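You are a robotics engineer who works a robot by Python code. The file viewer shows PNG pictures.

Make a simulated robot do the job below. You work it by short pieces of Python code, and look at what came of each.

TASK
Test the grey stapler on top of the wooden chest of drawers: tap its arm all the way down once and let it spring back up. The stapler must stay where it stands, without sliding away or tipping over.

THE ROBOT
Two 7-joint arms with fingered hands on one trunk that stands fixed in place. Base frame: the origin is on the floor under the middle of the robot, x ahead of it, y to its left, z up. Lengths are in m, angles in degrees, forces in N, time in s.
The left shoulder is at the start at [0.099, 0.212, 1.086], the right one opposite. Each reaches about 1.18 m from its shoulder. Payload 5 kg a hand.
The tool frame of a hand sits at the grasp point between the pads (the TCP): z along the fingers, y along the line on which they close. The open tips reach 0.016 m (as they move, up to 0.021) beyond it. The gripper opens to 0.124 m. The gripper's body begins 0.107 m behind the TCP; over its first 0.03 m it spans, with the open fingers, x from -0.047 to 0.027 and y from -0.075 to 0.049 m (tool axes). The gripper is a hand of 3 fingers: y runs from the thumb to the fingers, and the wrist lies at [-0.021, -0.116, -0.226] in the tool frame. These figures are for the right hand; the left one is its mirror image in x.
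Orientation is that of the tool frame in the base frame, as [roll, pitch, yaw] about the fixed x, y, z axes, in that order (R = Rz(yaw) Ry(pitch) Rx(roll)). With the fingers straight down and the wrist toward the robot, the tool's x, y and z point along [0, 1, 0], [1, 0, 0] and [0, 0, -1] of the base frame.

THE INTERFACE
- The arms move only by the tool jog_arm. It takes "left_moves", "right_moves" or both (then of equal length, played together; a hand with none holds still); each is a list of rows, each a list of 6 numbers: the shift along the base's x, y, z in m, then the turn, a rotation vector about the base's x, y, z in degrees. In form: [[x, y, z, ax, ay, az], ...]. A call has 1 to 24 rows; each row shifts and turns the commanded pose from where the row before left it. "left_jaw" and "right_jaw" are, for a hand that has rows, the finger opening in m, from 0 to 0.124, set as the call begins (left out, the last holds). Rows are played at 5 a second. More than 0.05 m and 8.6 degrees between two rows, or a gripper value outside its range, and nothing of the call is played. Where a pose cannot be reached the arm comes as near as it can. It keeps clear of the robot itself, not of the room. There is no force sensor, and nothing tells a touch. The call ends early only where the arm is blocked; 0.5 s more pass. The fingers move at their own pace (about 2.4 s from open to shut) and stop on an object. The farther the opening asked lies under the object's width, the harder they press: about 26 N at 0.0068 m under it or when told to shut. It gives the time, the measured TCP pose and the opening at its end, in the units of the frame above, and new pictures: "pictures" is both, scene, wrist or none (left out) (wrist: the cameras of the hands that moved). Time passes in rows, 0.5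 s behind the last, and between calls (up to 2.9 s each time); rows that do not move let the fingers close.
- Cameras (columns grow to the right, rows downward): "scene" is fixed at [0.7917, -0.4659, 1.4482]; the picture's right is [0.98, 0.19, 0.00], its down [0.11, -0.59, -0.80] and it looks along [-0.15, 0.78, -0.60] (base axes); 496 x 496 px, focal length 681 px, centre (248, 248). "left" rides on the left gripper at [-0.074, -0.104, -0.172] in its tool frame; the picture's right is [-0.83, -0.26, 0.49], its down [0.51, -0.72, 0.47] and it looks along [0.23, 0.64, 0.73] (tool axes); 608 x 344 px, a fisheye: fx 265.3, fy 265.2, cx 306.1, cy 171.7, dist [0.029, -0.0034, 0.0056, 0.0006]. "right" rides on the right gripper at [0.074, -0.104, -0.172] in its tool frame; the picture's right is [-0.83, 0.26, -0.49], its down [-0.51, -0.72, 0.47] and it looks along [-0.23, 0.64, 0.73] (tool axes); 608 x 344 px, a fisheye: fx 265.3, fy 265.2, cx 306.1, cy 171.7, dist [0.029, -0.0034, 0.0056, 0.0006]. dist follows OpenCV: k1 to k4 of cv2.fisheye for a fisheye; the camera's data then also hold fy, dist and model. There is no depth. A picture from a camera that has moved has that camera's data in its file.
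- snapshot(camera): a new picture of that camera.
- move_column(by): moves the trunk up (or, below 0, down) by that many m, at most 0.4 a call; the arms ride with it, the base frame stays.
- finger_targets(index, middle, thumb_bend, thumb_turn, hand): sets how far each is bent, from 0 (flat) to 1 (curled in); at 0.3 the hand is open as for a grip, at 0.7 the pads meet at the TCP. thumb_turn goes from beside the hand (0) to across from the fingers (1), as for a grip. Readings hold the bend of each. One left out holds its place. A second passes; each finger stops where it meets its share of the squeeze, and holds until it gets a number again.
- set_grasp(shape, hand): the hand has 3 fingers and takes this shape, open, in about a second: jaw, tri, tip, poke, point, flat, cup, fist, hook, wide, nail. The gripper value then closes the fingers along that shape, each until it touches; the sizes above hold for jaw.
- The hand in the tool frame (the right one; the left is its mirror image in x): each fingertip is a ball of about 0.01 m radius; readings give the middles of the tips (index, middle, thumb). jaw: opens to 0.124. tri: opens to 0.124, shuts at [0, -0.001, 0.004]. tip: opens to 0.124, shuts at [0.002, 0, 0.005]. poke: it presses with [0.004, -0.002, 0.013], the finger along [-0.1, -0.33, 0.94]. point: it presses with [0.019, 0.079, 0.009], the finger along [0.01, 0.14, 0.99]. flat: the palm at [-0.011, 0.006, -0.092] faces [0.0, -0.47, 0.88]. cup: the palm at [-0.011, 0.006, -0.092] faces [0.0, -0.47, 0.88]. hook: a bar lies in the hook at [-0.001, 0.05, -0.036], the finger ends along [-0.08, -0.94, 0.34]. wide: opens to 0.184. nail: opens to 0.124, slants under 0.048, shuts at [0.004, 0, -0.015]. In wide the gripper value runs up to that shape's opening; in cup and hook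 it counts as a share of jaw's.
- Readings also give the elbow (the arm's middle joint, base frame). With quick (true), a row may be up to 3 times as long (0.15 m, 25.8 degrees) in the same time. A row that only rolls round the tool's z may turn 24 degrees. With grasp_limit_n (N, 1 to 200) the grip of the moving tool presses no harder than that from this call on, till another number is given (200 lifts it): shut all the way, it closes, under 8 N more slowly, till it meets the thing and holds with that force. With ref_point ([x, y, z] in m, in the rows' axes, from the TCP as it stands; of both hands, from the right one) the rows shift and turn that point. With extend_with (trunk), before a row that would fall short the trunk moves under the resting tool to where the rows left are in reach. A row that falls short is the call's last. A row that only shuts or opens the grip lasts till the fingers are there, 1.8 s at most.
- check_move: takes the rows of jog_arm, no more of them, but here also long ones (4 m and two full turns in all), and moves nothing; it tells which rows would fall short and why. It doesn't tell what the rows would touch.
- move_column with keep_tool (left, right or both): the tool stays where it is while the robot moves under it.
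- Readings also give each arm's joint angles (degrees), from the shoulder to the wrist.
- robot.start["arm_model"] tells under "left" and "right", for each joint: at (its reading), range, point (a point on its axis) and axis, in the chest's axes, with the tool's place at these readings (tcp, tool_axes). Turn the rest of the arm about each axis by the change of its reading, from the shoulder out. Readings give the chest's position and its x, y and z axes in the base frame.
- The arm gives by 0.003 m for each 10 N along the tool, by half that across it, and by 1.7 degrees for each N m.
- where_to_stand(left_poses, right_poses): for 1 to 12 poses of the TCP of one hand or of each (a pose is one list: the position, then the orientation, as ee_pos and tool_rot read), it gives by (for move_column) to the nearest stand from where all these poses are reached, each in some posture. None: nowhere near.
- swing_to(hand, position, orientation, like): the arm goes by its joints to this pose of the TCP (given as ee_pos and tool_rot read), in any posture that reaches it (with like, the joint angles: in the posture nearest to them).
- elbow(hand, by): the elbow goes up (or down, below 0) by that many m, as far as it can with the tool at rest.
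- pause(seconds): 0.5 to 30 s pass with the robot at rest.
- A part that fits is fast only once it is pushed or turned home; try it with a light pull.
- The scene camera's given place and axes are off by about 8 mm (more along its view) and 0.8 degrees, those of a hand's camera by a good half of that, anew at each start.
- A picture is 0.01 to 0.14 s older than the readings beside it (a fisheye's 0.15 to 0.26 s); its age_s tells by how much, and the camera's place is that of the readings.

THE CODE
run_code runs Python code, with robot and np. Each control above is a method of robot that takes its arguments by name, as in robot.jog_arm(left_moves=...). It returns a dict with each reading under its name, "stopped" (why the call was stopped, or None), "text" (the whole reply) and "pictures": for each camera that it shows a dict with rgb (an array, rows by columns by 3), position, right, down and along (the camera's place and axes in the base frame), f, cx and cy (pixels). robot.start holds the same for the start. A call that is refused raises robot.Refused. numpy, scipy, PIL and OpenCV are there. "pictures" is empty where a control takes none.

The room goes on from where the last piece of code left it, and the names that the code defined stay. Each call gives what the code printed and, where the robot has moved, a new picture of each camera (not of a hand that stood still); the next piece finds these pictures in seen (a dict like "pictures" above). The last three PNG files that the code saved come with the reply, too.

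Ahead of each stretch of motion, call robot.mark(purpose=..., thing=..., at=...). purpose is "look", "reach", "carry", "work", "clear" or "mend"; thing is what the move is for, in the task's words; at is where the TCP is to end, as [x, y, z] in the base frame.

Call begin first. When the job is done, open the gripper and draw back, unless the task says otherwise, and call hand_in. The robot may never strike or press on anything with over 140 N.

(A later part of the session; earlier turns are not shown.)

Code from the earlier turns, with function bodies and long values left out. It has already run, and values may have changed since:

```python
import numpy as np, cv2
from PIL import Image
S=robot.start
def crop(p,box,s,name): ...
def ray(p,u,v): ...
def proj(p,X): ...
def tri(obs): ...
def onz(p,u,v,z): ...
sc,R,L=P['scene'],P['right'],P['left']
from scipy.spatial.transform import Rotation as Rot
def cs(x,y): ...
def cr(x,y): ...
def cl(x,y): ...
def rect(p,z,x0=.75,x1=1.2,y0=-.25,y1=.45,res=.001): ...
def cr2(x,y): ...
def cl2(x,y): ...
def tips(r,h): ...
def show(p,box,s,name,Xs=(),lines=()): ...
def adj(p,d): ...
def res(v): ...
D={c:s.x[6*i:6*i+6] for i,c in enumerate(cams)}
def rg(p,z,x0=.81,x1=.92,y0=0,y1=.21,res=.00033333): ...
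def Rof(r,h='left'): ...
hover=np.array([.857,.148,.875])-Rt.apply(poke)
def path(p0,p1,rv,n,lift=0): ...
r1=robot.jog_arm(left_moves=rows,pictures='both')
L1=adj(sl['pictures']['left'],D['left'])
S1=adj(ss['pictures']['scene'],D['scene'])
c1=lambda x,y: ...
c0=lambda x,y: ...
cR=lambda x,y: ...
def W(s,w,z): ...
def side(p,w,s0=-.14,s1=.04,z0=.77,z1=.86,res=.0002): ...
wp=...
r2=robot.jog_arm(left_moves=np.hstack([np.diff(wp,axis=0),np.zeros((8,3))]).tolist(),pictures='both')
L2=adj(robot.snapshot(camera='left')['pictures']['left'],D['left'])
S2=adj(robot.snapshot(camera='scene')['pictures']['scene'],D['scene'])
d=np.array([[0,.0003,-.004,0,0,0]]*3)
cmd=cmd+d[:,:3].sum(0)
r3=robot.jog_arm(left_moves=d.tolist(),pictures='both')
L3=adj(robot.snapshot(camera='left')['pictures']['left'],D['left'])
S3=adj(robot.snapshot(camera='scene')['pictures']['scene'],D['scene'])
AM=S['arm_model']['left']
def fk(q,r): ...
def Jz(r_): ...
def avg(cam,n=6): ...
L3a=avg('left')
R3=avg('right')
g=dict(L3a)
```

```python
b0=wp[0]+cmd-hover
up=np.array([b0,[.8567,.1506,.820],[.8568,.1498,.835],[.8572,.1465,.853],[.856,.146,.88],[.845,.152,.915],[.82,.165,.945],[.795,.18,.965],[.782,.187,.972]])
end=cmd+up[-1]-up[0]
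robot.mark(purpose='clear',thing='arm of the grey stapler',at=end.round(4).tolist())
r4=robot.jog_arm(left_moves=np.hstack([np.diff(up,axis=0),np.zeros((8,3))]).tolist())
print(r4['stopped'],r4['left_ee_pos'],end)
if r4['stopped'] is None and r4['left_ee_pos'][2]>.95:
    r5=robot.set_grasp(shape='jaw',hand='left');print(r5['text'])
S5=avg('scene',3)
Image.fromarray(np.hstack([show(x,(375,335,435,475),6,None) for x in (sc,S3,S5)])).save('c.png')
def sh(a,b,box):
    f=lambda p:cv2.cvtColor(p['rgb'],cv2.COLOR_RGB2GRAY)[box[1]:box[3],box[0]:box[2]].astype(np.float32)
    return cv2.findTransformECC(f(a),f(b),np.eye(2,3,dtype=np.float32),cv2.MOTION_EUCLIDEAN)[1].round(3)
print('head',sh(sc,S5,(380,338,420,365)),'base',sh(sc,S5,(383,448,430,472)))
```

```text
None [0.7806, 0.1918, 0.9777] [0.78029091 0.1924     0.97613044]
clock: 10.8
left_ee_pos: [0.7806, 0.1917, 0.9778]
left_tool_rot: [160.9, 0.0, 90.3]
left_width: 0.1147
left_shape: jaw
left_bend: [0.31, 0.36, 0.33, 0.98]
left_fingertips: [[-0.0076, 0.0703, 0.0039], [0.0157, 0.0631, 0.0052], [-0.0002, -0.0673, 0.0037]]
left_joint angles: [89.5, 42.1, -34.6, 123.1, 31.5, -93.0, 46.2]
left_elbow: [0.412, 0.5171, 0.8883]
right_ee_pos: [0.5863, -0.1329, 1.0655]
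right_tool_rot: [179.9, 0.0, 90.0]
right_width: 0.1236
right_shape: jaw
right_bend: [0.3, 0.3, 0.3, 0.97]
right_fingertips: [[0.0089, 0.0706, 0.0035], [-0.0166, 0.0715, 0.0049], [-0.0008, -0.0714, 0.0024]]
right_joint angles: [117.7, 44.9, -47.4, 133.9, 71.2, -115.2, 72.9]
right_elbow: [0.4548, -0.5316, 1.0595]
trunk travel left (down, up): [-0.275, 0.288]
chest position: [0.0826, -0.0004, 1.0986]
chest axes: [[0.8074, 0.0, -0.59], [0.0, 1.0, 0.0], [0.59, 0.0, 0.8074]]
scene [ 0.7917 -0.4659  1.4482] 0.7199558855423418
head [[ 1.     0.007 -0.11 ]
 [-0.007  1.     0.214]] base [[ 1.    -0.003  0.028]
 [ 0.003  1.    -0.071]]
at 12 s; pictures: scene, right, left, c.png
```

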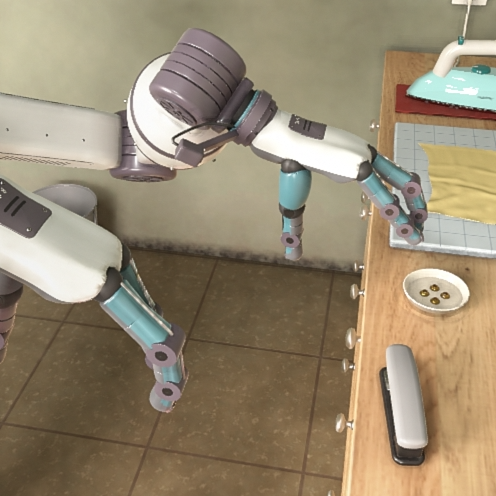

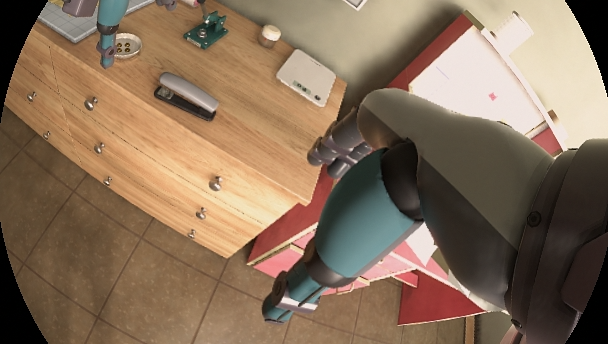

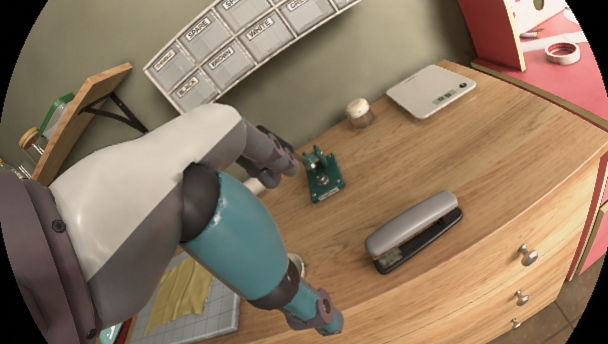

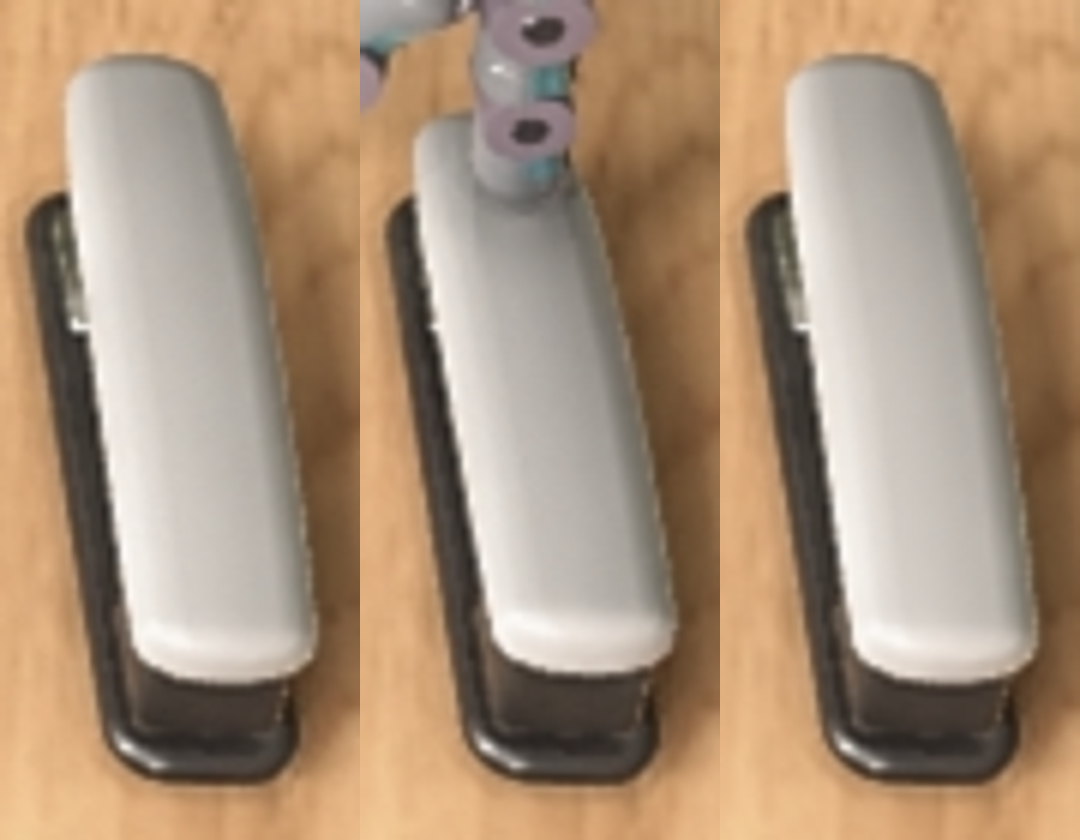

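Request:
hand_in()

```text
Handed in.
```

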